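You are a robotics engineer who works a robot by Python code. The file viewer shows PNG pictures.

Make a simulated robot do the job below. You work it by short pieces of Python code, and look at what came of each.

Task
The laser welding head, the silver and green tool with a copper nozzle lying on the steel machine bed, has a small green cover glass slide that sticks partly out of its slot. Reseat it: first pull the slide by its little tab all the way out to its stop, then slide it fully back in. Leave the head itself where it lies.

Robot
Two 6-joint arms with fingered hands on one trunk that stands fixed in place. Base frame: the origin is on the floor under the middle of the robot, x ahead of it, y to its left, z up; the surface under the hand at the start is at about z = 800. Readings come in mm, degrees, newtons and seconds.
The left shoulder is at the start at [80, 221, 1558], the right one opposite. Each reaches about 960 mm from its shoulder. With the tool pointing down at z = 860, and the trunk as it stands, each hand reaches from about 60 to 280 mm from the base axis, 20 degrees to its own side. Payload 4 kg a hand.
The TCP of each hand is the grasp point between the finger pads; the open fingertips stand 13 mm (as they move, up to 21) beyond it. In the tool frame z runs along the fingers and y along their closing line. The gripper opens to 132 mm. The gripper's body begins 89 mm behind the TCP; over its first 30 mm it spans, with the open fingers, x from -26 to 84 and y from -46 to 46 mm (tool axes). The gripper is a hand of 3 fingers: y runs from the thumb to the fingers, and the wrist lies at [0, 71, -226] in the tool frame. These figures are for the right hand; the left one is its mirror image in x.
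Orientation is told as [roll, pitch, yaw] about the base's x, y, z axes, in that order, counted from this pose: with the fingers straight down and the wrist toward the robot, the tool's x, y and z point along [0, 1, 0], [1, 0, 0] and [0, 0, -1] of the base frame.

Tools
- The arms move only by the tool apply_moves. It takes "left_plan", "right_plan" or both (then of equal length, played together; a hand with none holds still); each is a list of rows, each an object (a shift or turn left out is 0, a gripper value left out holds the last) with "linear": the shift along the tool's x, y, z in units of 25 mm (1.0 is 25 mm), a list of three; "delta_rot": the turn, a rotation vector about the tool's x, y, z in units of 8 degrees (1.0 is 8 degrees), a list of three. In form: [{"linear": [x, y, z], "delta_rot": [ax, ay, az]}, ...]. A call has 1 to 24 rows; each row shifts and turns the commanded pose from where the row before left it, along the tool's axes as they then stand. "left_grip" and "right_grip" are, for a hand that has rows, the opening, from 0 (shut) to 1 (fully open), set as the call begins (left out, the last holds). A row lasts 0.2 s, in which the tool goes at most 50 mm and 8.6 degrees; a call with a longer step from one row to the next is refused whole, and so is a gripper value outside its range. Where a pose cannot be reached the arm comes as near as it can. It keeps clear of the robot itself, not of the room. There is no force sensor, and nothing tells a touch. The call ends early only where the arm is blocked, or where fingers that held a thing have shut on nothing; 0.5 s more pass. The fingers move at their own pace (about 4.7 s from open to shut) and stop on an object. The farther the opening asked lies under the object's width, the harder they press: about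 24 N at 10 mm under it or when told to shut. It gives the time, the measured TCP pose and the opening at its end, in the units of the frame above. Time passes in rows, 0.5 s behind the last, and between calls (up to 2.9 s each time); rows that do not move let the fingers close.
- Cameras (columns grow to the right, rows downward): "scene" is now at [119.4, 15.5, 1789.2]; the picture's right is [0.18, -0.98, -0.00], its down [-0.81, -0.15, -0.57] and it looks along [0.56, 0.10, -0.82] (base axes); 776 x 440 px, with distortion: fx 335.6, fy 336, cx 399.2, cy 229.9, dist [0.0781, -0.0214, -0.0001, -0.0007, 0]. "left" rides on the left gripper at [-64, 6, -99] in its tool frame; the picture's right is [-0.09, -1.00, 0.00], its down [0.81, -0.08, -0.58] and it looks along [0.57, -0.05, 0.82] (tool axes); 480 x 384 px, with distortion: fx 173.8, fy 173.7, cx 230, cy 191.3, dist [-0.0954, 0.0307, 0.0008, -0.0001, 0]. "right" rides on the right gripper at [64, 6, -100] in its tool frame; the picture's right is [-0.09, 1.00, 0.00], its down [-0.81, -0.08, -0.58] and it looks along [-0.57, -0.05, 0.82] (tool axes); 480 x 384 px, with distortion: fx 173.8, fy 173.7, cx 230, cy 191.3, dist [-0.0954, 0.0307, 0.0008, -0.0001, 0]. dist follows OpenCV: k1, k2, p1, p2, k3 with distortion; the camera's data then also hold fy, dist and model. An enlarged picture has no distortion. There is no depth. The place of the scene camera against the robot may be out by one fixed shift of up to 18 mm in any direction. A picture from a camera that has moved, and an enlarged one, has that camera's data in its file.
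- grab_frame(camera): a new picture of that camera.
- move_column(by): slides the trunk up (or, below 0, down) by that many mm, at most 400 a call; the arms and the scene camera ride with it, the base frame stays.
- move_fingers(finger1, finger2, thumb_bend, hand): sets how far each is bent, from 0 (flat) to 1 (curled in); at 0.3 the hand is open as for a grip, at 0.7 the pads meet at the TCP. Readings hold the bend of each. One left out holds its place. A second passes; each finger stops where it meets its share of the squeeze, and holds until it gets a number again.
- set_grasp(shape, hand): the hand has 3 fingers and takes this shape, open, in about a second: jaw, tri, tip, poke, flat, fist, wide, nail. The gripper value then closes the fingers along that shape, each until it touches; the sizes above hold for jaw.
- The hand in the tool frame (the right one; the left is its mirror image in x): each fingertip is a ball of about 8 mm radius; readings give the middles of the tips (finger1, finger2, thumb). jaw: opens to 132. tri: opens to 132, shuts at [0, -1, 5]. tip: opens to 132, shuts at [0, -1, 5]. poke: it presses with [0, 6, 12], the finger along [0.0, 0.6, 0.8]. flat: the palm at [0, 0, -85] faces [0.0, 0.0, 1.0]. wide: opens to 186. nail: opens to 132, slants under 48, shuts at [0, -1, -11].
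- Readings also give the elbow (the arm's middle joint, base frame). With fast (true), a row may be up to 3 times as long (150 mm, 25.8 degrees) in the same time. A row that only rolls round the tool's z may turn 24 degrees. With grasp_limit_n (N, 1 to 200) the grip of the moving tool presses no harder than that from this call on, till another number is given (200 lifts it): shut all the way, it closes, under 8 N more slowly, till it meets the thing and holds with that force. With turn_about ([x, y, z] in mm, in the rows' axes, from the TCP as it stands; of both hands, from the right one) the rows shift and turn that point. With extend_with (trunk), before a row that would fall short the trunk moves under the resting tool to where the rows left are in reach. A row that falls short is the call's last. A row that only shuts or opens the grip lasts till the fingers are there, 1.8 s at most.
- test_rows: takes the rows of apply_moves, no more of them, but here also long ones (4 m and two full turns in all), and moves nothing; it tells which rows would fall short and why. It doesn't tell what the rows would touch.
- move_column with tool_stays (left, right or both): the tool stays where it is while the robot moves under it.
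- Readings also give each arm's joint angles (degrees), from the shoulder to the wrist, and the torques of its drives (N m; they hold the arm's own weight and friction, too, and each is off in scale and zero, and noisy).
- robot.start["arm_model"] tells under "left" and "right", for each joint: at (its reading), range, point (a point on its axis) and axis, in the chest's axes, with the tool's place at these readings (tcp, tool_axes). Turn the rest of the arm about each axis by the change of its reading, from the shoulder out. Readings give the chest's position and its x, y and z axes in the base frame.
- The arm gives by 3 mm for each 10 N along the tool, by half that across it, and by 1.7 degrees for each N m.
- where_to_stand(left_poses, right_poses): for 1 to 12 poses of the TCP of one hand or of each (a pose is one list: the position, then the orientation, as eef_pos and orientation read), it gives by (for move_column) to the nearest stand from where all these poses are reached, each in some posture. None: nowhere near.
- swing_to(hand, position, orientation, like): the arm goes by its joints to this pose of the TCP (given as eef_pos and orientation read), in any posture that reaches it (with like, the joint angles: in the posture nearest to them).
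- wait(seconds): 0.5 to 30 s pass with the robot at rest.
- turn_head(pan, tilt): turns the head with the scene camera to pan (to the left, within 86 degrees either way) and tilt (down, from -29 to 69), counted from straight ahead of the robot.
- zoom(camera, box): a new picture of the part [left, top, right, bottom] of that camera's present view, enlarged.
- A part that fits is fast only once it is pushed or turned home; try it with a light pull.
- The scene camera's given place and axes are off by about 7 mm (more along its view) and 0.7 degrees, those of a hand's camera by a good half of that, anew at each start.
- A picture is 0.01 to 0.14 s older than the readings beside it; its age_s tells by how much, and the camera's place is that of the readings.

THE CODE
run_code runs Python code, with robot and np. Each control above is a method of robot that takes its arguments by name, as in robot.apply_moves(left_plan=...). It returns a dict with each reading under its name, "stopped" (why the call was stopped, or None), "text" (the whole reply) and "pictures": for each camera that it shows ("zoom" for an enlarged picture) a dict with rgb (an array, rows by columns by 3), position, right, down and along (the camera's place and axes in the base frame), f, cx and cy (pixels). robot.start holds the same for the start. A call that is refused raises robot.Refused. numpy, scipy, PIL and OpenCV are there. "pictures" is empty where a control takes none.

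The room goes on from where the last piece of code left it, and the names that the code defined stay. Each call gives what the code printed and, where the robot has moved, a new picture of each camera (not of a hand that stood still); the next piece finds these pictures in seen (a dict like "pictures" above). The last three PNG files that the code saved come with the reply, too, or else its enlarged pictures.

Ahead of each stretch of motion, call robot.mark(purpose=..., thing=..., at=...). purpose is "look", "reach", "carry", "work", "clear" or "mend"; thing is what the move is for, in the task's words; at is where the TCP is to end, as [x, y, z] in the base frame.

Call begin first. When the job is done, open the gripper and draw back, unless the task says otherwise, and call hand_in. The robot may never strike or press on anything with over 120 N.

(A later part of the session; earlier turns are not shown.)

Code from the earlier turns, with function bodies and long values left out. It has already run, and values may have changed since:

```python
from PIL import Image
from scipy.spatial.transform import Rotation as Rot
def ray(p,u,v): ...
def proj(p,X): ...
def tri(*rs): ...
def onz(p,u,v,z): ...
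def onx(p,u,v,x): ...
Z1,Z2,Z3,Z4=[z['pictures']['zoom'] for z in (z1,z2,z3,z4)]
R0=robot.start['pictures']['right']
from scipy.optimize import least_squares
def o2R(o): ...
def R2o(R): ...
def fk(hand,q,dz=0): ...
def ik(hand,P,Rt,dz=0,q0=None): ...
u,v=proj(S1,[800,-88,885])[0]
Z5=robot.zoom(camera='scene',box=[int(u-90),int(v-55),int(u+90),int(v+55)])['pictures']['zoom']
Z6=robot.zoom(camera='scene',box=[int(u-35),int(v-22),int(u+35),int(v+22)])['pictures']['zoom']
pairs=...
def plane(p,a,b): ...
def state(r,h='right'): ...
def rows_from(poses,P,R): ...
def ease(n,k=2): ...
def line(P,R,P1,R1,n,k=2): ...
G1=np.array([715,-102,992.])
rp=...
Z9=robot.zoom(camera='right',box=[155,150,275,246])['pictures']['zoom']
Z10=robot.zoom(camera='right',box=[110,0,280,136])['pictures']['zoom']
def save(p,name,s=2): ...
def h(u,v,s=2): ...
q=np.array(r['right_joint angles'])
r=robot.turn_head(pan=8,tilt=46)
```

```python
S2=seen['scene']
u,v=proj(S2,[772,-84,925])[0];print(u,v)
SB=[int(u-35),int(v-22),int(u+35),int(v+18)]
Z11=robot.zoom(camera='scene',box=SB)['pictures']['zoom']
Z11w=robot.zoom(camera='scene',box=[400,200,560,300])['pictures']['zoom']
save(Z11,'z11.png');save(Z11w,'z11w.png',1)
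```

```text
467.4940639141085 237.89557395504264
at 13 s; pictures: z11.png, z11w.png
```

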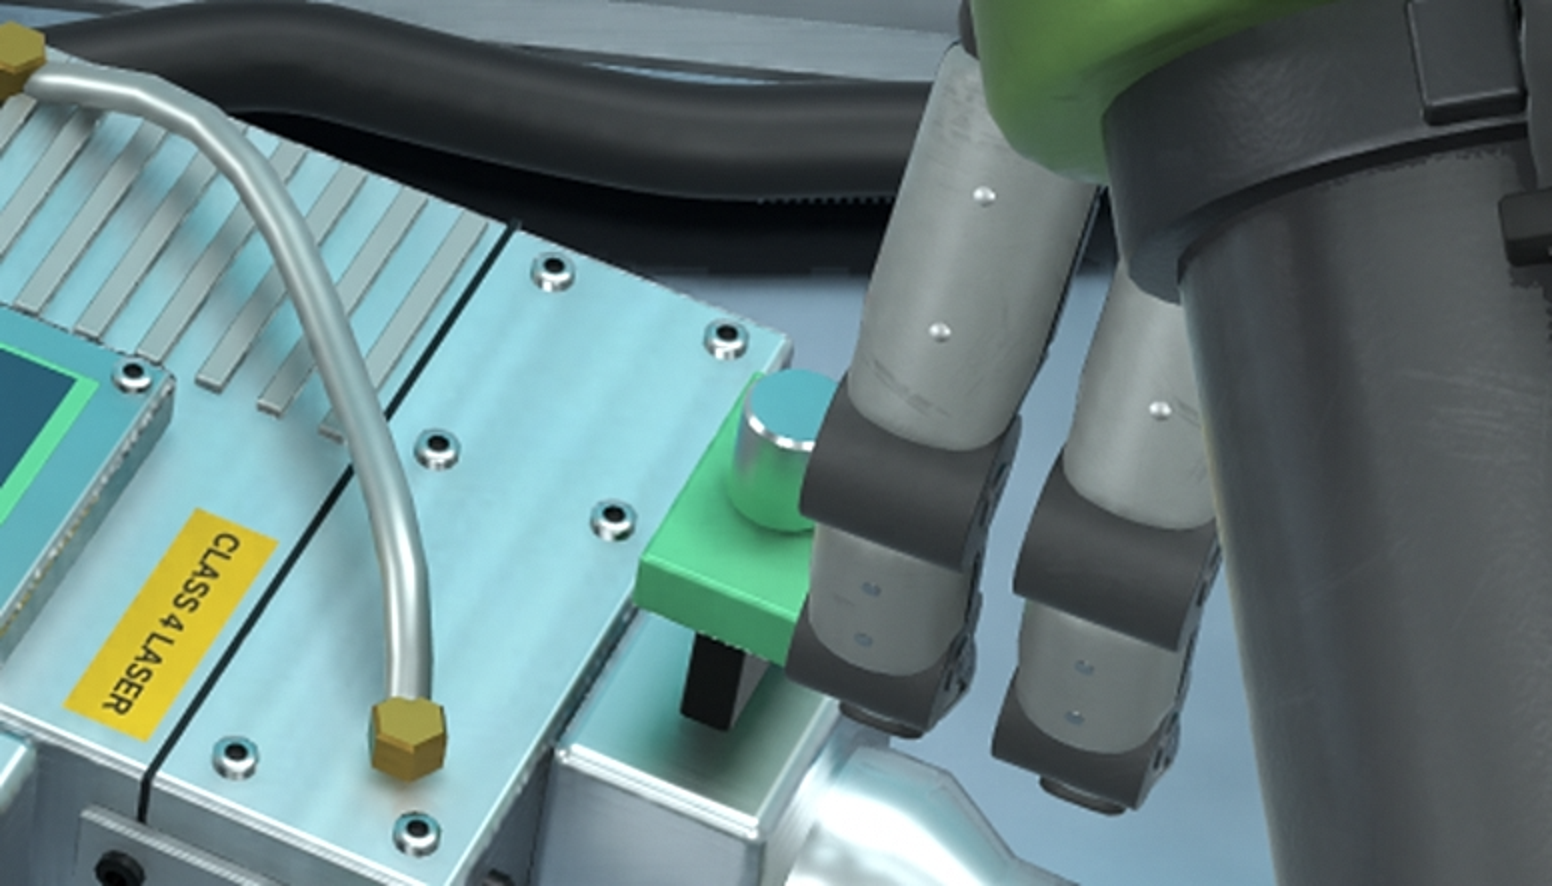

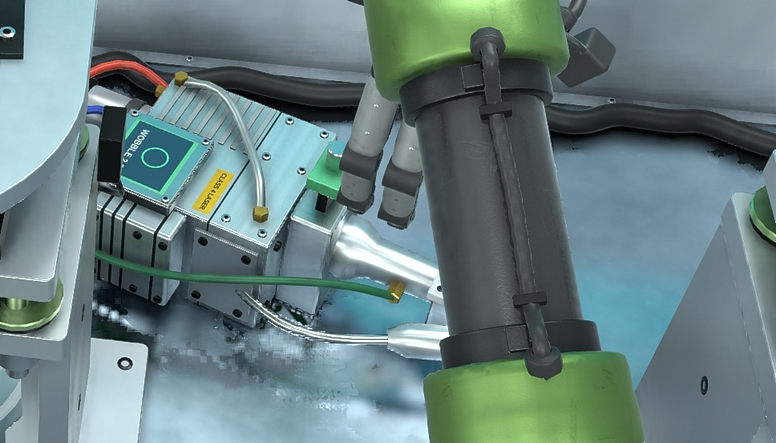

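```python
z11={'s4':(416,829),'brass':(408,718),'capNL':(640,556),'hNL':(558,752),'hNR':(760,838),'s1':(613,515),'s2':(726,334),'s3':(553,267),'s5':(235,752),'s6':(437,444)}
z9={'s4':(625,279),'brass':(562,333),'capNL':(417,315),'capNR':(396,194),'hNL':(494,236),'hNR':(473,97),'hFR':(140,108),'s5':(631,389),'s6':(311,402)}
for k in z11:
    if k in z9: print(k,tri(ray(Z11,*h(*z11[k])),ray(Z9,*h(*z9[k]))))
    if k in pairs: print('   sc',k,tri(ray(Z11,*h(*z11[k])),ray(Z3,*pairs[k][0])))
print('knob top',tri(ray(Z11,*h(795,404)),ray(Z6,333,184)))
c=onz(Z11,*h(640,556),925);print('capNL',c,'bottom',onx(Z11,*h(637,604),c[0]))
kb=onz(Z11,*h(781,490),925);print('knob base',kb,'top',onx(Z11,*h(795,404),kb[0]))
print('mm/px',np.linalg.norm(kb-Z11['position'])/Z11['f']/2,(kb-Z11['position'])@Z11['along']/Z11['f']/2)
print('plate',onz(Z11,*h(683,711),898),onz(Z11,*h(726,730),898))
for a in [(342,281),(428,244),(386,143),(304,178)]: print('cap Z6',onz(Z6,*a,930))
for a in [(417,315),(396,194),(154,205)]: print('cap Z9',onz(Z9,*h(*a),925))
```

```text
s4 (array([736.96, -42.55, 896.73]), [0.6, 0.6])
   sc s4 (array([733.72, -42.42, 901.19]), [0.5, 0.5])
brass (array([750.05, -40.46, 902.34]), [0.6, 0.6])
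   sc brass (array([745.01, -40.19, 908.75]), [0.5, 0.5])
capNL (array([761.56, -66.15, 923.61]), [0.7, 0.7])
   sc capNL (array([756.79, -65.69, 929.51]), [0.5, 0.5])
hNL (array([753.58, -59.61, 895.42]), [0.2, 0.2])
   sc hNL (array([753.4 , -60.12, 895.81]), [0.7, 0.7])
hNR (array([744.09, -84.34, 894.94]), [0.5, 0.5])
   sc hNR (array([750.25, -85.9 , 887.25]), [0.2, 0.2])
   sc s1 (array([790.1 , -65.65, 900.83]), [0.6, 0.6])
   sc s2 (array([825.37, -79.89, 899.92]), [0.6, 0.6])
   sc s3 (array([835.18, -57.15, 899.33]), [0.5, 0.5])
s5 (array([746.33, -19.82, 896.45]), [0.8, 0.8])
s6 (array([800.91, -42.98, 897.75]), [1.2, 1.2])
knob top (array([803.99, -86.77, 910.13]), [0.1, 0.1])
capNL [761.05 -65.71 925.  ] bottom [761.05 -66.48 916.27]
knob base [774.58 -82.84 925.  ] top [774.58 -82.31 940.45]
mm/px 0.1263836579655335 0.12386378495267446
plate [760.53 -74.59 898.  ] [758.11 -79.94 898.  ]
cap Z6 [761.18 -69.16 930.  ]
cap Z6 [751.12 -89.65 930.  ]
cap Z6 [ 785.97 -102.88  930.  ]
cap Z6 [795.59 -82.97 930.  ]
cap Z9 [760.34 -67.43 925.  ]
cap Z9 [752.64 -86.9  925.  ]
cap Z9 [ 784.86 -100.13  925.  ]
at 13 s; pictures: none, as the robot has not moved
```

```python
P,R=state(r)
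G2=np.array([774.5,-84.5,966.]);RG=o2R([0,0,158])
rv=Rot.from_matrix(RG@R.T).as_rotvec()
rp=[(np.r_[P[:2]+(G2[:2]-P[:2])*(1-(1-s)**1.3),P[2]+(G2[2]-P[2])*s**1.5],Rot.from_rotvec(rv*s).as_matrix()@R) for s in ease(7)]
rr=rows_from(rp,P,R)
t=robot.test_rows(right_plan=rr+[{'linear':[0,0,2.2]}])['text'];print(t)
if t.startswith('every row'):
    robot.mark(purpose='reach',thing='tab of the cover glass slide',at=[774.5,-84.5,939])
    r=robot.apply_moves(right_plan=rr,right_grip=0.26)
    print(r['text'])
    Z12=robot.zoom(camera='right',box=[170,140,290,236])['pictures']['zoom']
    Z13=robot.zoom(camera='scene',box=SB)['pictures']['zoom']
    save(Z12,'z12.png');save(Z13,'z13.png')
```

```text
every row is in reach
right fingertips at the last pose, as now bent (base frame): [[740.0, -84.0, 905.0], [749.0, -62.0, 905.0], [805.0, -97.0, 907.0]]
time: 14.9
left_eef_pos: [203.1, 223.7, 742.8]
left_orientation: [0.0, -28.6, 0.0]
left_finger_gap: 131.9
left_shape: jaw
left_bend: [0.3, 0.3, 0.3]
left_fingertips: [[-11.3, 74.2, 5.0], [12.4, 73.8, 4.4], [-0.4, -74.7, 3.5]]
left_joint angles: [2.3, -48.0, 0.0, 127.0, -0.5, -90.3, -2.3]
left_joint torques: [0.17, -6.53, -0.13, 6.87, 0.01, -0.01, 0.0]
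left_elbow: [-173.3, 209.1, 1079.7]
right_eef_pos: [775.5, -84.7, 966.2]
right_orientation: [-0.2, 0.2, 158.1]
right_finger_gap: 35.3
right_shape: jaw
right_bend: [0.6, 0.6, 0.59]
right_fingertips: [[12.6, 25.2, 5.1], [-11.3, 25.5, 4.6], [0.0, -26.2, 4.2]]
right_joint angles: [-14.6, 48.8, 0.0, 56.4, -23.7, -72.4, -143.0]
right_joint torques: [-0.63, 24.38, -0.63, 6.43, -0.15, 0.43, -0.15]
right_elbow: [374.9, -140.7, 1140.0]
right joints allow a turn about the tool's z of: [50.0, -20.0]
trunk travel left (down, up): [-611.0, 229.0]
chest position: [1.6, 0.5, 1357.2]
chest axes: [[1.0, 0.0, -0.0017], [0.0, 1.0, -0.0004], [0.0017, 0.0004, 1.0]]
head pan, tilt: [8.0, 46.0]
at 15 s; pictures: scene, right, z12.png, z13.png
```

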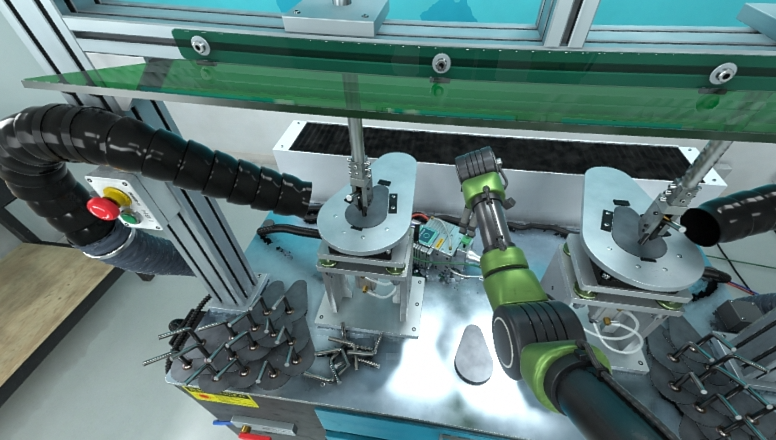

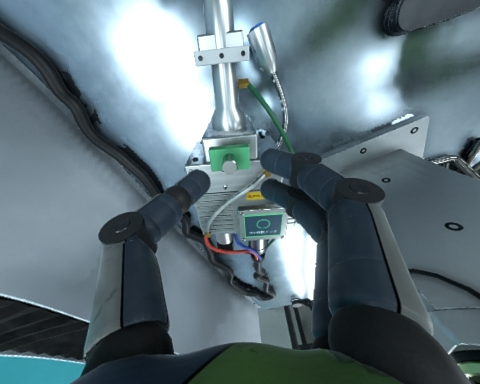

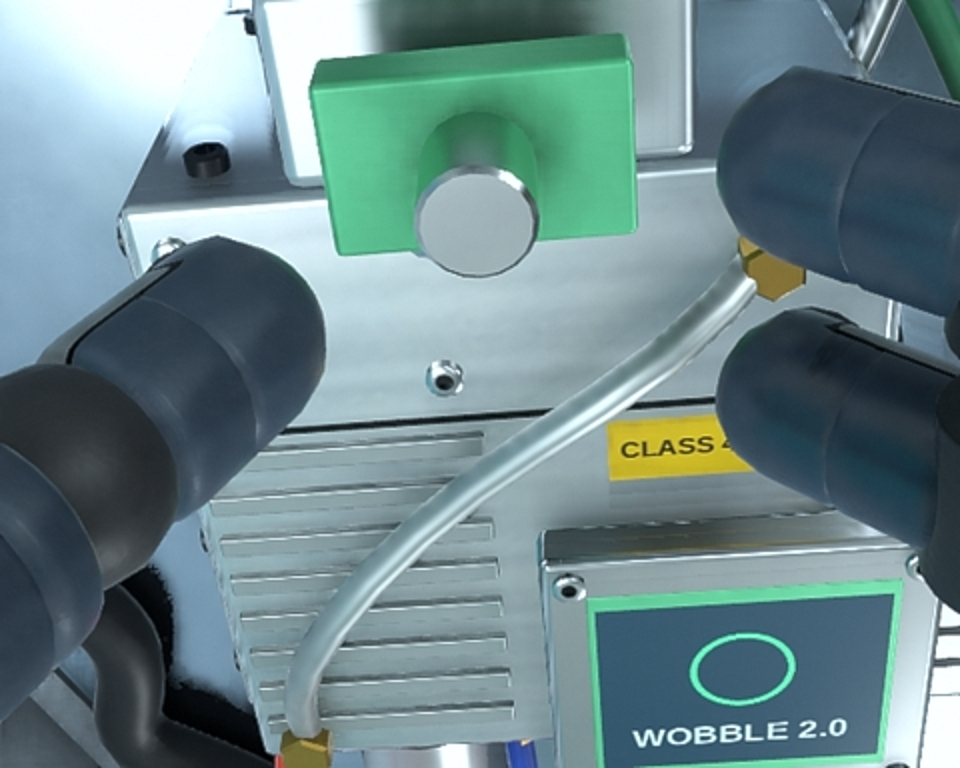

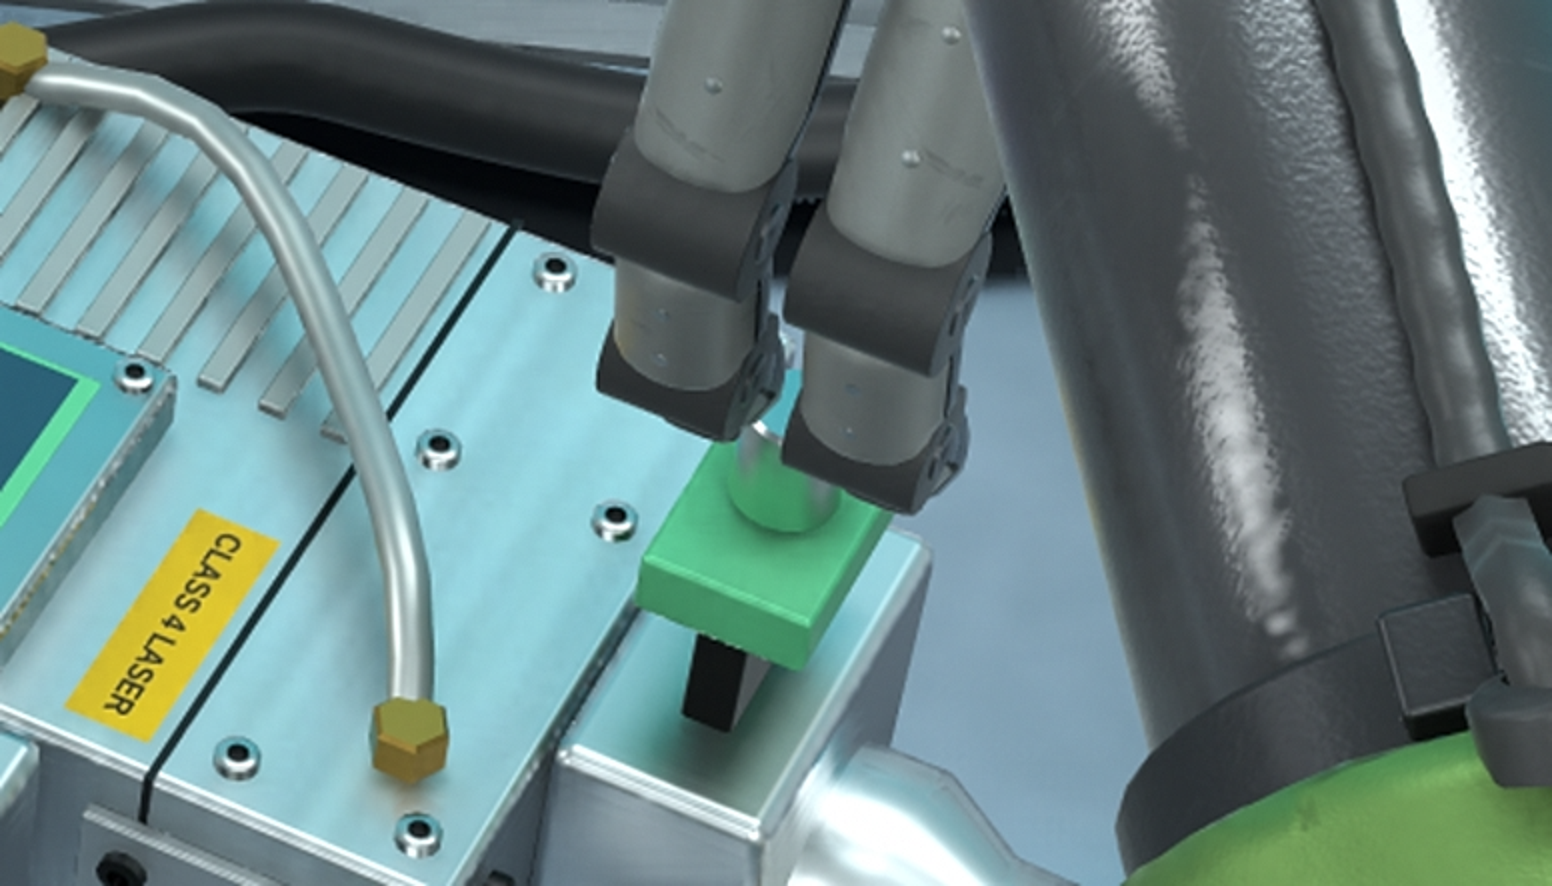

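```python
P,R=state(r)
z12={'capNL':(637,232),'capNR':(633,57),'capFR':(310,86),'capFL':(337,255),'hNL':(692,153),'s6':(444,381)}
z9['capFR']=(154,205)
for k in z12:
    if k in z9: print(k,tri(ray(Z12,*h(*z12[k])),ray(Z9,*h(*z9[k]))))
print('ring',tri(ray(Z12,*h(742,668)),ray(Z9,*h(569,639))),'scr',tri(ray(Z12,*h(568,590)),ray(Z9,*h(418,572))))
for z in (922,924,926,928):
    cs=np.array([onz(Z12,*h(*z12[k]),z) for k in ('capNL','capNR','capFR','capFL')]);c=cs.mean(0)
    o,d=ray(Z12,*h(477,222));X,e=tri((o,d),(c,np.array([0,0,1.])))
    print(z,c,R.T@(c-P),np.linalg.norm(cs-np.roll(cs,1,0),axis=1),'knob top',X,e)
from PIL import ImageDraw
def overlay(p,r,name,s=2):
    P,R=state(r)
    im=Image.fromarray(p['rgb']);im=im.resize((im.width*s,im.height*s),Image.BICUBIC);d=ImageDraw.Draw(im)
    for t in r['right_fingertips']:
        c=P+R@np.array(t);w=c-p['position'];w/=np.linalg.norm(w);a=np.cross(w,[0,0,1]);a/=np.linalg.norm(a);b=np.cross(w,a)
        pts=(proj(p,[c+8*(a*np.cos(x)+b*np.sin(x)) for x in np.linspace(0,6.283,40)])+.5)*s-.5
        d.line([tuple(x) for x in pts],fill=(255,0,0))
    im.save(name)
overlay(Z12,r,'o12.png')
```

```text
capNL (array([763.21, -64.21, 918.42]), [0.3, 0.3])
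capNR (array([754.9 , -84.76, 919.31]), [0.3, 0.3])
capFR (array([788.38, -98.16, 919.04]), [0.2, 0.2])
hNL (array([755.23, -57.29, 890.05]), [0.2, 0.2])
s6 (array([802.69, -40.89, 892.51]), [0.1, 0.1])
ring (array([782.43,  28.71, 901.61]), [0.6, 0.6]) scr (array([800.72,  -1.65, 902.32]), [0.3, 0.3])
922 [775.14 -82.9  922.  ] [-1.38  1.16 44.2 ] [35.39 21.23 35.27 21.  ] knob top [775.19 -82.92 936.92] [0.1, 0.1]
924 [774.71 -83.72 924.  ] [-0.47  1.24 42.2 ] [34.9  20.93 34.77 20.7 ] knob top [774.76 -83.74 938.71] [0.1, 0.1]
926 [774.28 -84.54 926.  ] [ 0.44  1.33 40.19] [34.4  20.63 34.28 20.41] knob top [774.33 -84.56 940.5 ] [0.0, 0.0]
928 [773.85 -85.35 928.  ] [ 1.35  1.42 38.19] [33.9  20.33 33.78 20.11] knob top [773.9  -85.38 942.29] [0.0, 0.0]
at 15 s; pictures: o12.png
```

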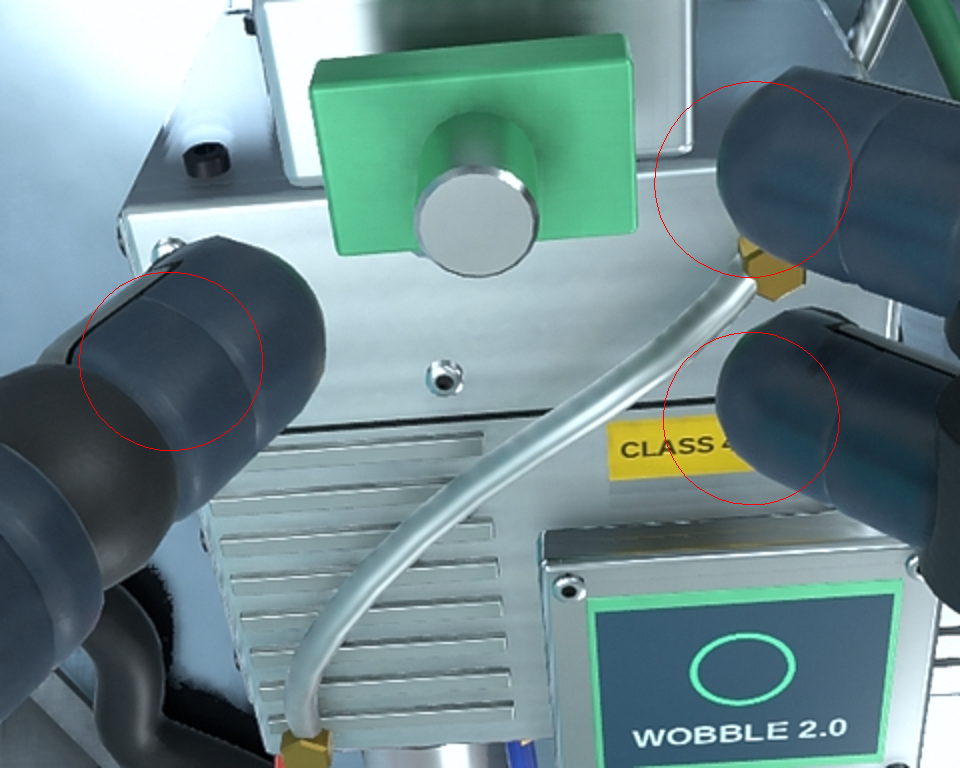

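```python
r2=r;R2=seen['right']
overlay(R0,robot.start,'o0.png',6)
im=Image.open('o0.png');a=im.crop((600,950,1000,1350));b=im.crop((1880,800,2280,1200))
o=Image.new('RGB',(800,400));o.paste(a,(0,0));o.paste(b,(400,0));o.resize((1600,800),Image.BICUBIC).save('o0c.png')
import os;os.remove('o0.png')
g=(255*(Z12['rgb']/255.)**0.6).astype(np.uint8);Image.fromarray(g).resize((1440,1152),Image.BICUBIC).save('g12.png')
```

```text
at 15 s; pictures: o0c.png, g12.png
```

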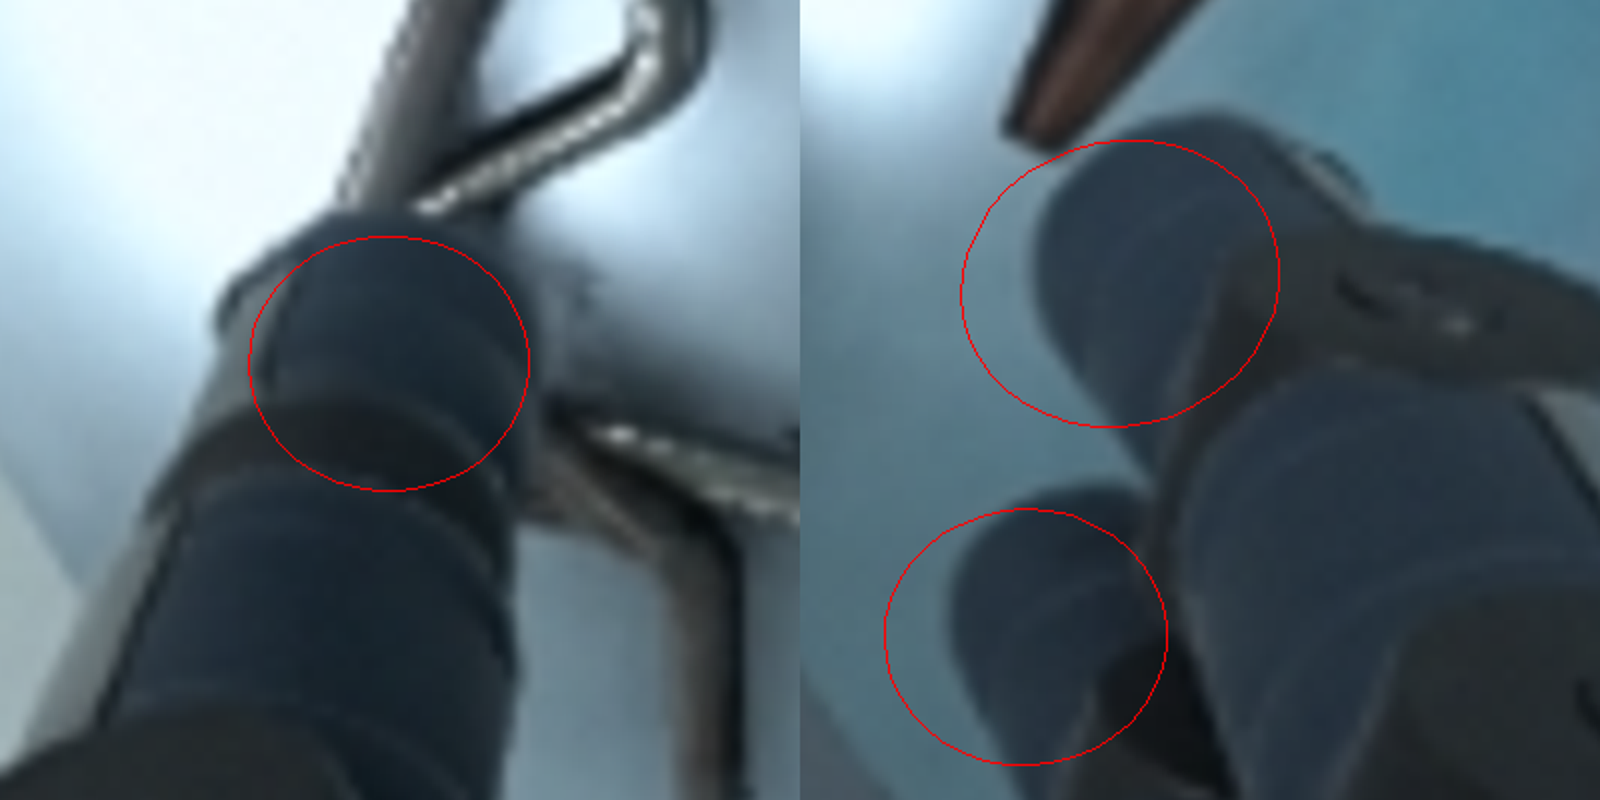

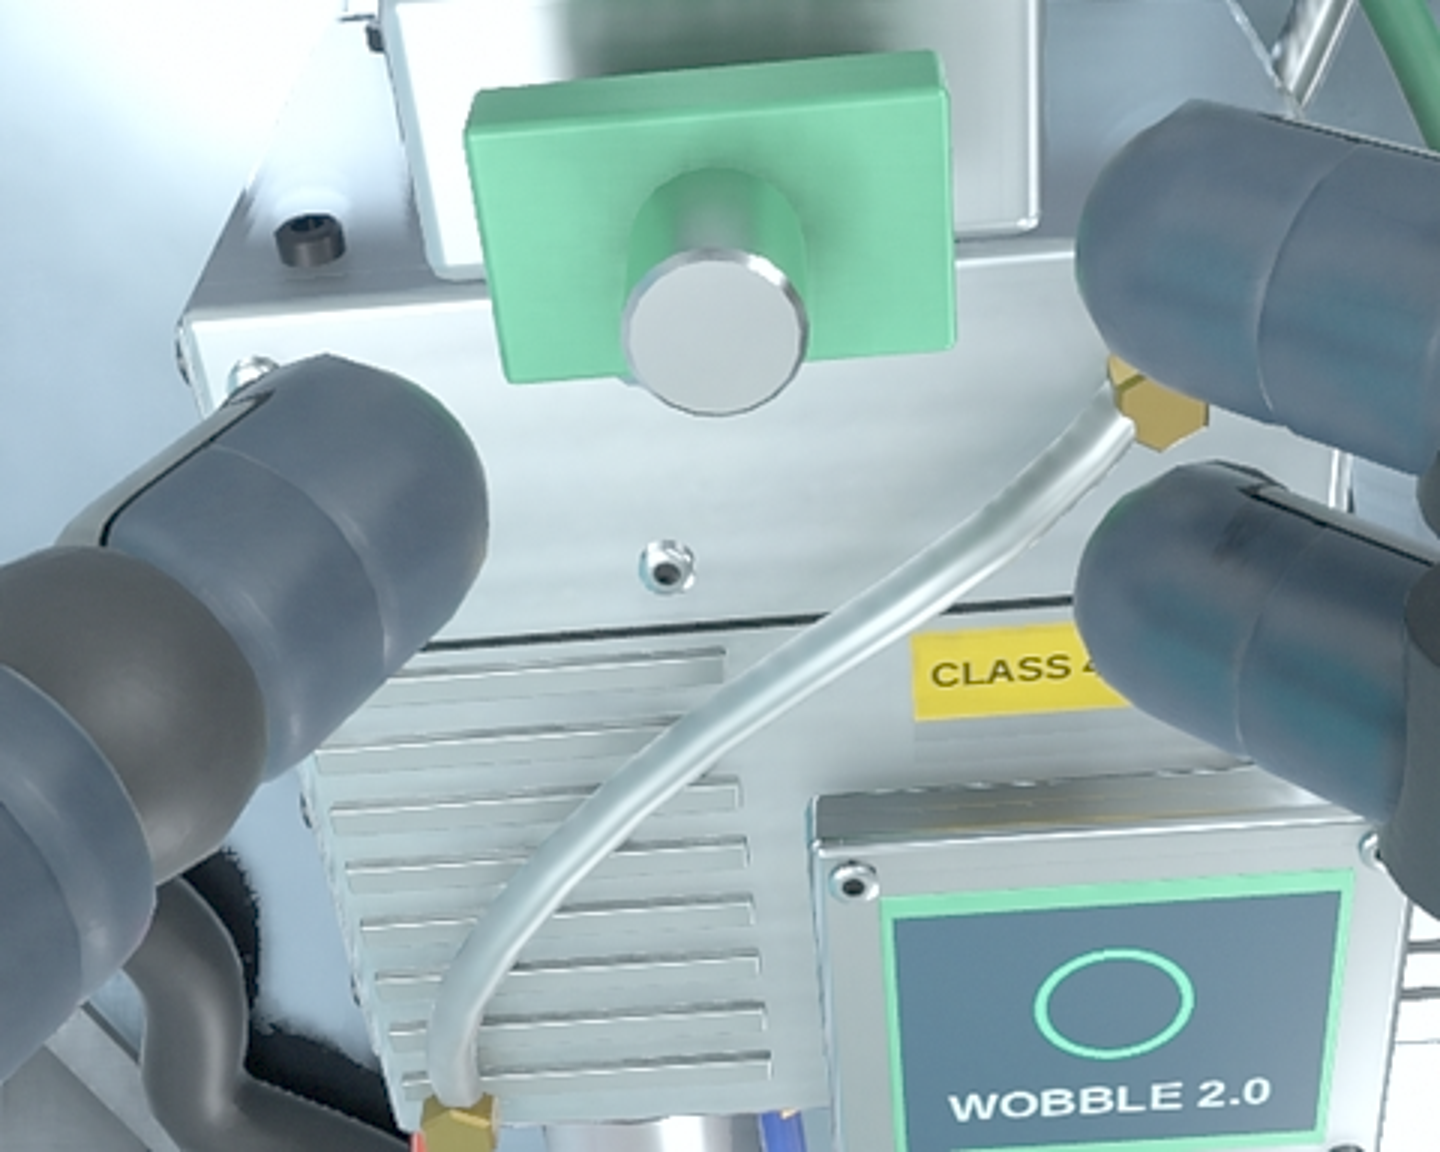

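```python
obs=[]
def add(view,p,d,s=1):
    for k,uv in d.items(): obs.append((view,p,k,ray(p,*(h(*uv,s) if s>1 else uv))[1]))
add('S0',Z3,{k:v[0] for k,v in pairs.items() if k not in('hFR','capNR')});add('S1',Z6,{k:v[1] for k,v in pairs.items() if k not in('hFR',)})
add('S0',Z3,{'br2':(591,369),'br3':(620,322)});add('S0',Z1,{'p1':(503,307),'p2':(503,381)});add('S1',Z5,{'p1':(684,185),'ring':(238,346)})
add('S1',Z6,{'knob':(333,184),'capFR':(386,143),'capFL':(304,178),'s6':(227,308)})
add('S2',Z11,z11,2);add('S2',Z11,{'knob':(795,404)},2);add('S2',Z11w,{'ring':(154,158)})
add('S3',Z13,{'s4':(418,830),'s1':(615,516),'s3':(555,268),'s5':(237,753),'s6':(439,445),'capNL':(641,557),'capNR':(812,620)},2)
add('R0',Z4,{'br1':(274,109),'br2':(320,131),'br3':(364,151),'p1':(47,337)});add('R0',R0,{'p2':(242,143)})
add('R1',Z9,{**{k:v for k,v in z9.items() if k!='hFR'},'ring':(569,639),'scr':(418,572)},2);add('R1',Z10,{'br1':(520,578),'br2':(433,583),'br3':(348,589)},2)
add('R2',Z12,{**z12,'ring':(742,668),'scr':(568,590),'knob':(477,222)},2)
# finger screws seen by scene camera (ride with the tool)
fs=[('S2',Z11,0,(939,331),1),('S2',Z11,0,(1160,410),0),('S3',Z13,1,(713,86),1),('S3',Z13,1,(911,158),0),('S3',Z13,1,(660,358),1),('S3',Z13,1,(849,430),0),('S2',Z11,0,(864,638),1),('S2',Z11,0,(1075,716),0)]
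tp=[(np.array([712.8,-102.1,995.5]),o2R([-.1,0,160.1])),state(r2)]
sil=[]
for i,ps in {2:[(430,213),(490,240),(530,295),(538,340)],0:[(1035,260),(1060,185),(1120,130),(1200,110),(1065,350)],1:[(950,610),(975,535),(1040,493),(1100,483),(975,700)]}.items():
    P_,R_=state(robot.start)
    for x,y in ps:
        uv=h(600+x/2,950+y/2,6) if i==2 else h(1880+(x-800)/2,800+y/2,6)
        sil.append((R0,ray(R0,*uv)[1],P_+R_@robot.start['right_fingertips'][i]))
for i,ps in {2:[(488,510),(465,425),(410,380),(465,585)],0:[(1077,260),(1100,180),(1140,135),(1110,345)],1:[(1075,600),(1100,525),(1150,485),(1110,680)]}.items():
    P_,R_=state(r2)
    for x,y in ps: sil.append((Z12,ray(Z12,*h(x,y,3))[1],P_+R_@r2['right_fingertips'][i]))
names=sorted({o[2] for o in obs});views=sorted({o[0] for o in obs})
X0=np.array([tri(*[(o[1]['position'],o[3]) for o in obs if o[2]==k])[0] for k in names])
def corr(p,m,sh=0):
    C=np.array([p['right'],p['down'],p['along']]).T
    return p['position']+C@m[:3]+sh,Rot.from_rotvec(C@np.radians(m[3:6])).as_matrix()
def res(x):
    mh,ms,sh,rad=x[:6],x[6:12],x[12:15],x[15];V=x[16:16+6*len(views)].reshape(-1,6);X=x[16+6*len(views):].reshape(-1,3)
    out=[mh/[3,3,3,.35,.35,.35],ms/[4,4,7,.5,.5,.5],sh/8,[(rad-8)/.5],(V/[.4,.4,.4,.08,.08,.08]).ravel()]
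    cam={}
    for v,p,k,d in obs:
        if v not in cam:
            o,Q=corr(p,ms,sh) if v[0]=='S' else corr(p,mh);w=V[views.index(v)]
            cam[v]=(o+w[:3],Rot.from_rotvec(np.radians(w[3:])).as_matrix()@Q)
        o,Q=cam[v];out.append(np.cross(X[names.index(k)]-o,Q@d)/.4)
    for p,d,c in sil:
        o,Q=corr(p,mh);out.append([(np.linalg.norm(np.cross(c-o,Q@d))-rad)/.7])
    for v,p,j,uv,f in fs:
        o,Q=cam[v];d=Q@ray(p,*h(*uv))[1];P_,R_=tp[j];o=R_.T@(o-P_);d=R_.T@d
    return np.concatenate(out)
x0=np.r_[np.zeros(15),8,np.zeros(6*len(views)),X0.ravel()]
sol=least_squares(res,x0,loss='soft_l1');x=sol.x
MH,MS,SH=x[:6],x[6:12],x[12:15];XX=dict(zip(names,x[16+6*len(views):].reshape(-1,3)))
sd=np.sqrt(np.diag(np.linalg.inv(sol.jac.T@sol.jac)))
print(MH,sd[:6],MS,SH,x[15],np.sqrt(np.mean(sol.fun**2)),np.abs(sol.fun).max());print(x[16:16+6*len(views)].reshape(-1,6))
for i,k in enumerate(names): print(k,XX[k],R.T@(XX[k]-P),sd[16+6*len(views)+3*i:][:3])
```

```text
[-5.57  1.08  2.63 -0.06  0.49  0.37] [0.97 0.58 1.01 0.2  0.37 0.2 ] [ 3.04  4.31  0.21  0.24 -0.13 -0.2 ] [ 5.11  5.35 -8.79] 8.19600795161407 0.6081259092407028 3.476937960132318
[[-0.02 -0.37 -0.03 -0.02  0.01 -0.04]
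 [-0.15 -0.02 -0.13 -0.    0.02  0.01]
 [ 0.16  0.39  0.18  0.03 -0.01  0.  ]
 [ 0.02  0.02 -0.02  0.02 -0.    0.01]
 [-0.01  0.04  0.01  0.    0.01  0.03]
 [ 0.02 -0.02 -0.    0.   -0.01 -0.02]
 [-0.01 -0.03  0.   -0.01 -0.   -0.01]]
br1 [ 731.18 -149.75  868.18] [77.23 17.2  97.69] [0.86 0.6  2.01]
br2 [ 749.45 -157.11  868.39] [77.24 -2.5  97.55] [1.05 0.67 2.15]
br3 [ 766.78 -164.42  869.83] [ 77.55 -21.31  96.17] [1.27 0.75 2.31]
brass [755.67 -36.04 893.91] [-37.5  36.8  72.3] [0.93 0.95 1.73]
capFL [802.82 -76.09 914.6 ] [-18.   -21.96  51.74] [1.14 0.96 1.86]
capFR [794.61 -96.09 913.28] [  3.62 -21.79  52.99] [1.03 0.85 1.78]
capNL [768.56 -61.79 913.92] [-18.48  15.16  52.29] [0.78 0.85 1.5 ]
capNR [760.12 -82.64 914.48] [ 4.   15.22 51.66] [0.72 0.77 1.58]
hNL [759.92 -55.2  886.34] [-21.29  25.74  79.85] [0.83 0.87 1.69]
hNR [750.72 -79.99 885.27] [ 5.15 25.03 80.83] [0.88 0.77 1.82]
knob [782.13 -78.92 929.54] [-7.7  -3.86 36.7 ] [0.95 0.87 1.6 ]
p1 [ 681.28 -238.63  820.42] [178.48  30.52 145.06] [1.59 1.24 3.47]
p2 [ 610.38 -237.88  821.43] [204.21  96.58 143.73] [0.85 1.09 2.71]
ring [788.05  33.18 896.93] [-113.81   32.56   69.56] [1.2  1.42 1.73]
s1 [799.28 -61.23 888.29] [-30.37 -13.04  78.06] [2.69 0.96 3.31]
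s2 [834.73 -75.36 887.7 ] [-30.48 -51.2   78.79] [3.13 1.04 3.63]
s3 [843.7  -52.41 887.88] [-55.12 -50.96  78.69] [2.94 1.12 3.29]
s4 [742.34 -38.14 888.69] [-30.56  48.41  77.44] [0.87 0.91 1.75]
s5 [751.51 -15.32 888.87] [-55.15  48.41  77.35] [0.97 1.08 1.79]
s6 [808.29 -38.41 888.54] [-54.91 -12.89  77.9 ] [1.17 1.06 1.73]
scr [806.71   2.09 897.58] [-91.93   3.65  68.93] [1.63 2.51 3.01]
at 15 s; pictures: none, as the robot has not moved
```

```python
def cal(p,m,sh=0):
    o,Q=corr(p,m,sh);q=dict(p);q['position']=o
    for k in('right','down','along'): q[k]=Q@p[k]
    return q
Z14=robot.zoom(camera='right',box=[250,130,425,270])['pictures']['zoom']
pts=[]
for v,p,j,uv,f in fs:
    o,d=ray(cal(p,MS,SH),*h(*uv));P_,R_=tp[j];o=R_.T@(o-P_);d=R_.T@d
    xx=[12.2,-11.8][f];X=o+d*(xx-o[0])/d[0];print(v,f,X,d)
    if j==1: pts.append((P+R@X,R@d))
im=Image.fromarray((255*(Z14['rgb']/255.)**0.6).astype(np.uint8)).resize((1440,1152),Image.BICUBIC);d=ImageDraw.Draw(im)
for X,dd in pts:
    for t in (-10,0,10):
        u,v=(proj(cal(Z14,MH),X+t*dd)[0]+.5)*3-.5;d.ellipse([u-5,v-5,u+5,v+5],outline=(255,0,0) if t==0 else (255,255,0),width=2)
im.save('o14.png')
Z15=robot.zoom(camera='scene',box=[452,214,488,242])['pictures']['zoom'];save(Z15,'z15.png')
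```

```text
S2 1 [-11.8   48.92 -60.04] [-0.13 -0.7   0.7 ]
S2 0 [ 12.2   56.26 -67.34] [-0.1 -0.7  0.7]
S3 1 [-11.8   50.87 -62.06] [-0.19 -0.7   0.69]
S3 0 [ 12.2   55.91 -67.38] [-0.16 -0.71  0.69]
S3 1 [-11.8   50.6  -18.87] [-0.18 -0.68  0.71]
S3 0 [ 12.2   56.14 -25.02] [-0.16 -0.68  0.71]
S2 1 [-11.8   50.69 -15.53] [-0.12 -0.67  0.73]
S2 0 [ 12.2   58.43 -24.01] [-0.09 -0.67  0.73]
at 15 s; pictures: o14.png, z15.png
```

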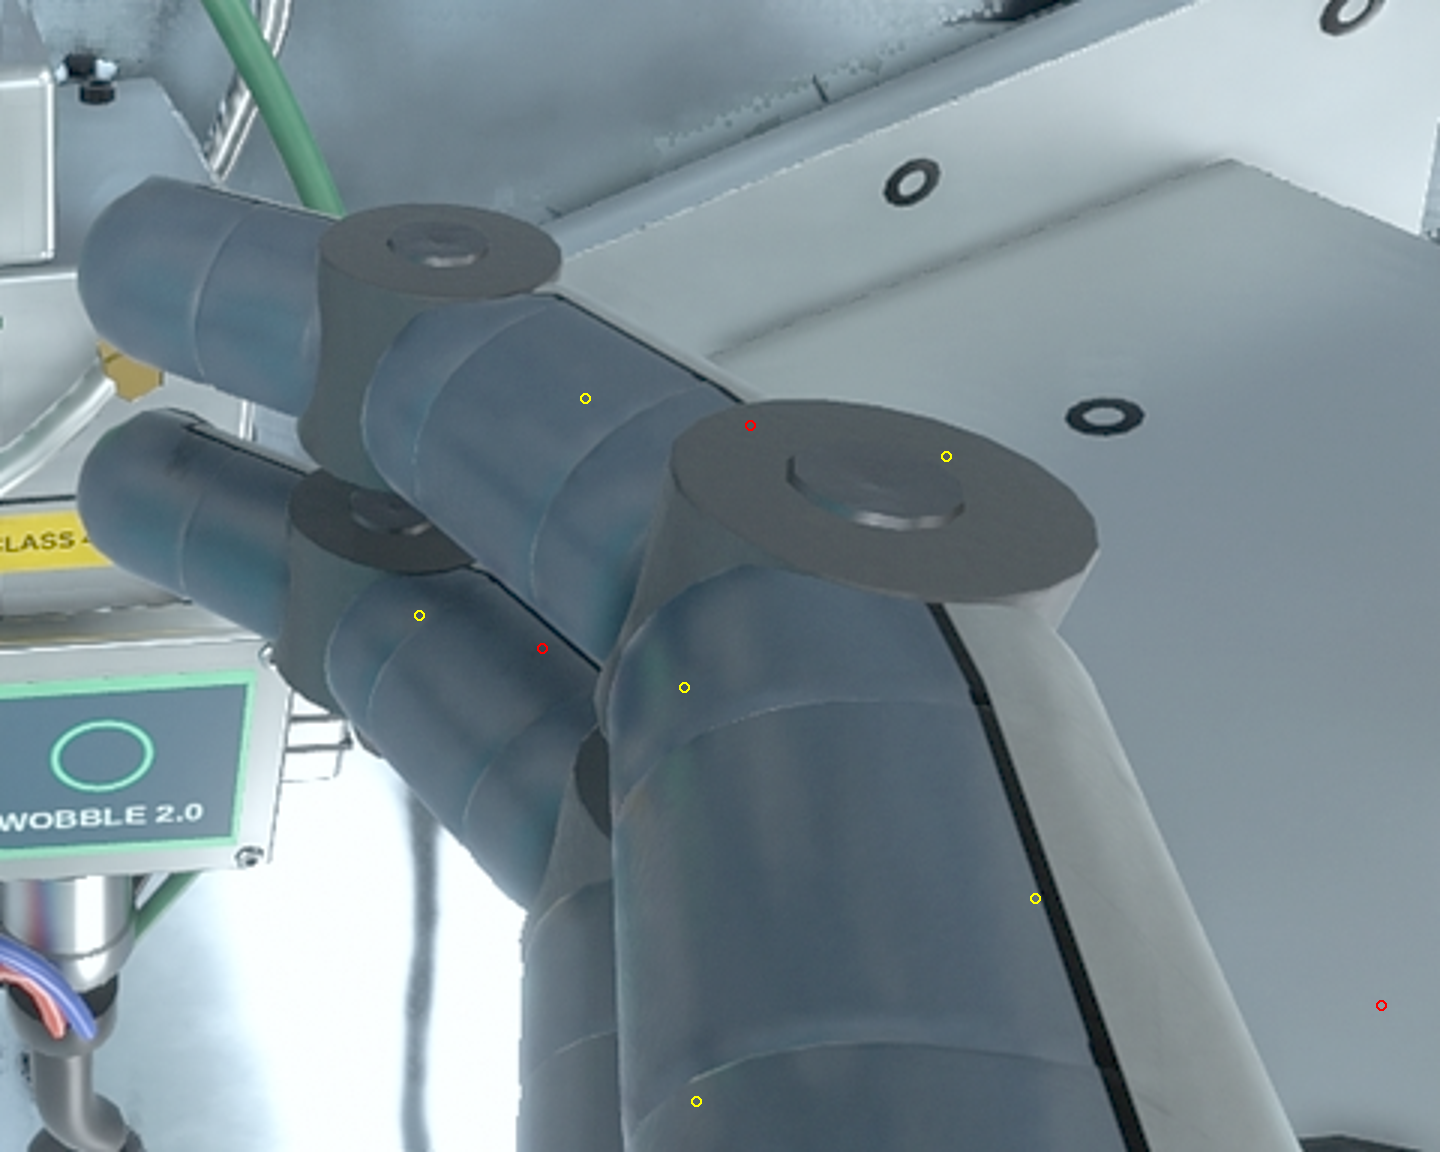

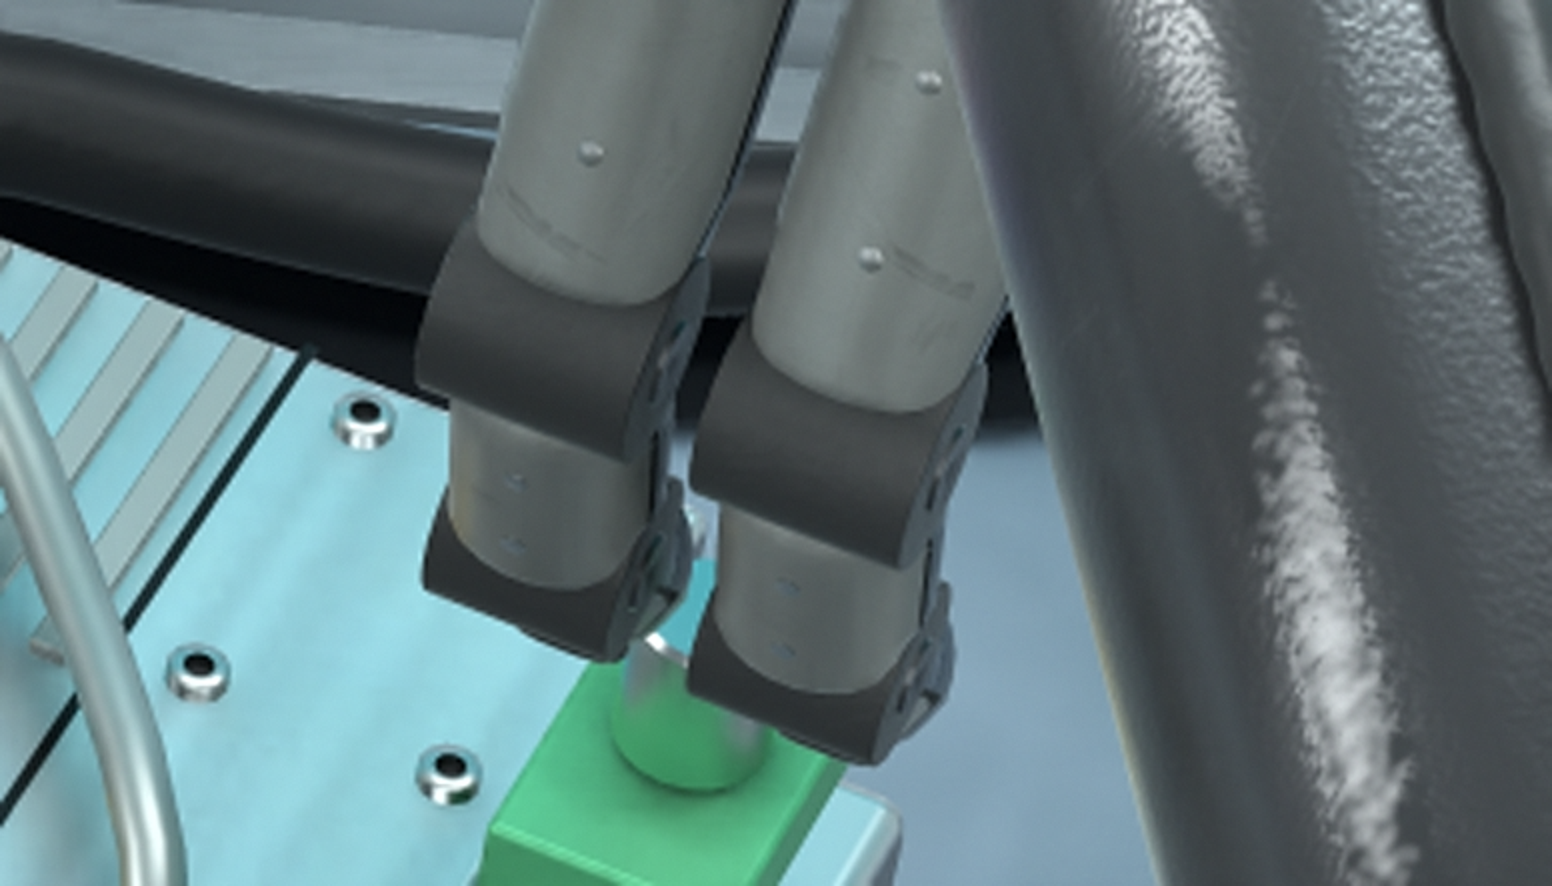

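```python
P,R=state(r)
G3=P+R@np.array([-6.9,-6.2,36.5])
rp=[(np.r_[P[:2]+(G3[:2]-P[:2])*min(1,s*1.6),P[2]+(G3[2]-P[2])*s],R) for s in ease(6)]
robot.mark(purpose='reach',thing='tab of the cover glass slide',at=G3.tolist())
r=robot.apply_moves(right_plan=rows_from(rp,P,R))
def brief(r): print({k:r[k] for k in('time','stopped','right_eef_pos','right_orientation','right_finger_gap','right_fingertips','right_joint torques','chest position')})
brief(r)
SB2=[436,220,496,256];HB=[175,125,295,221]
def look(tag):
    a=robot.zoom(camera='right',box=HB)['pictures']['zoom'];b=robot.zoom(camera='scene',box=SB2)['pictures']['zoom']
    save(a,tag+'h.png');save(b,tag+'s.png');return a,b
A3,B3=look('g3');r3=r
```

```text
{'time': 16.7, 'stopped': None, 'right_eef_pos': [782.1, -79.5, 928.8], 'right_orientation': [-0.2, 0.3, 158.1], 'right_finger_gap': 35.3, 'right_fingertips': [[12.6, 25.2, 5.1], [-11.3, 25.5, 4.6], [0.0, -26.2, 4.2]], 'right_joint torques': [-0.86, 25.93, 0.17, 6.63, -0.29, 0.35, -0.19], 'chest position': [1.6, 0.5, 1357.2]}
at 17 s; pictures: scene, right, g3h.png, g3s.png
```

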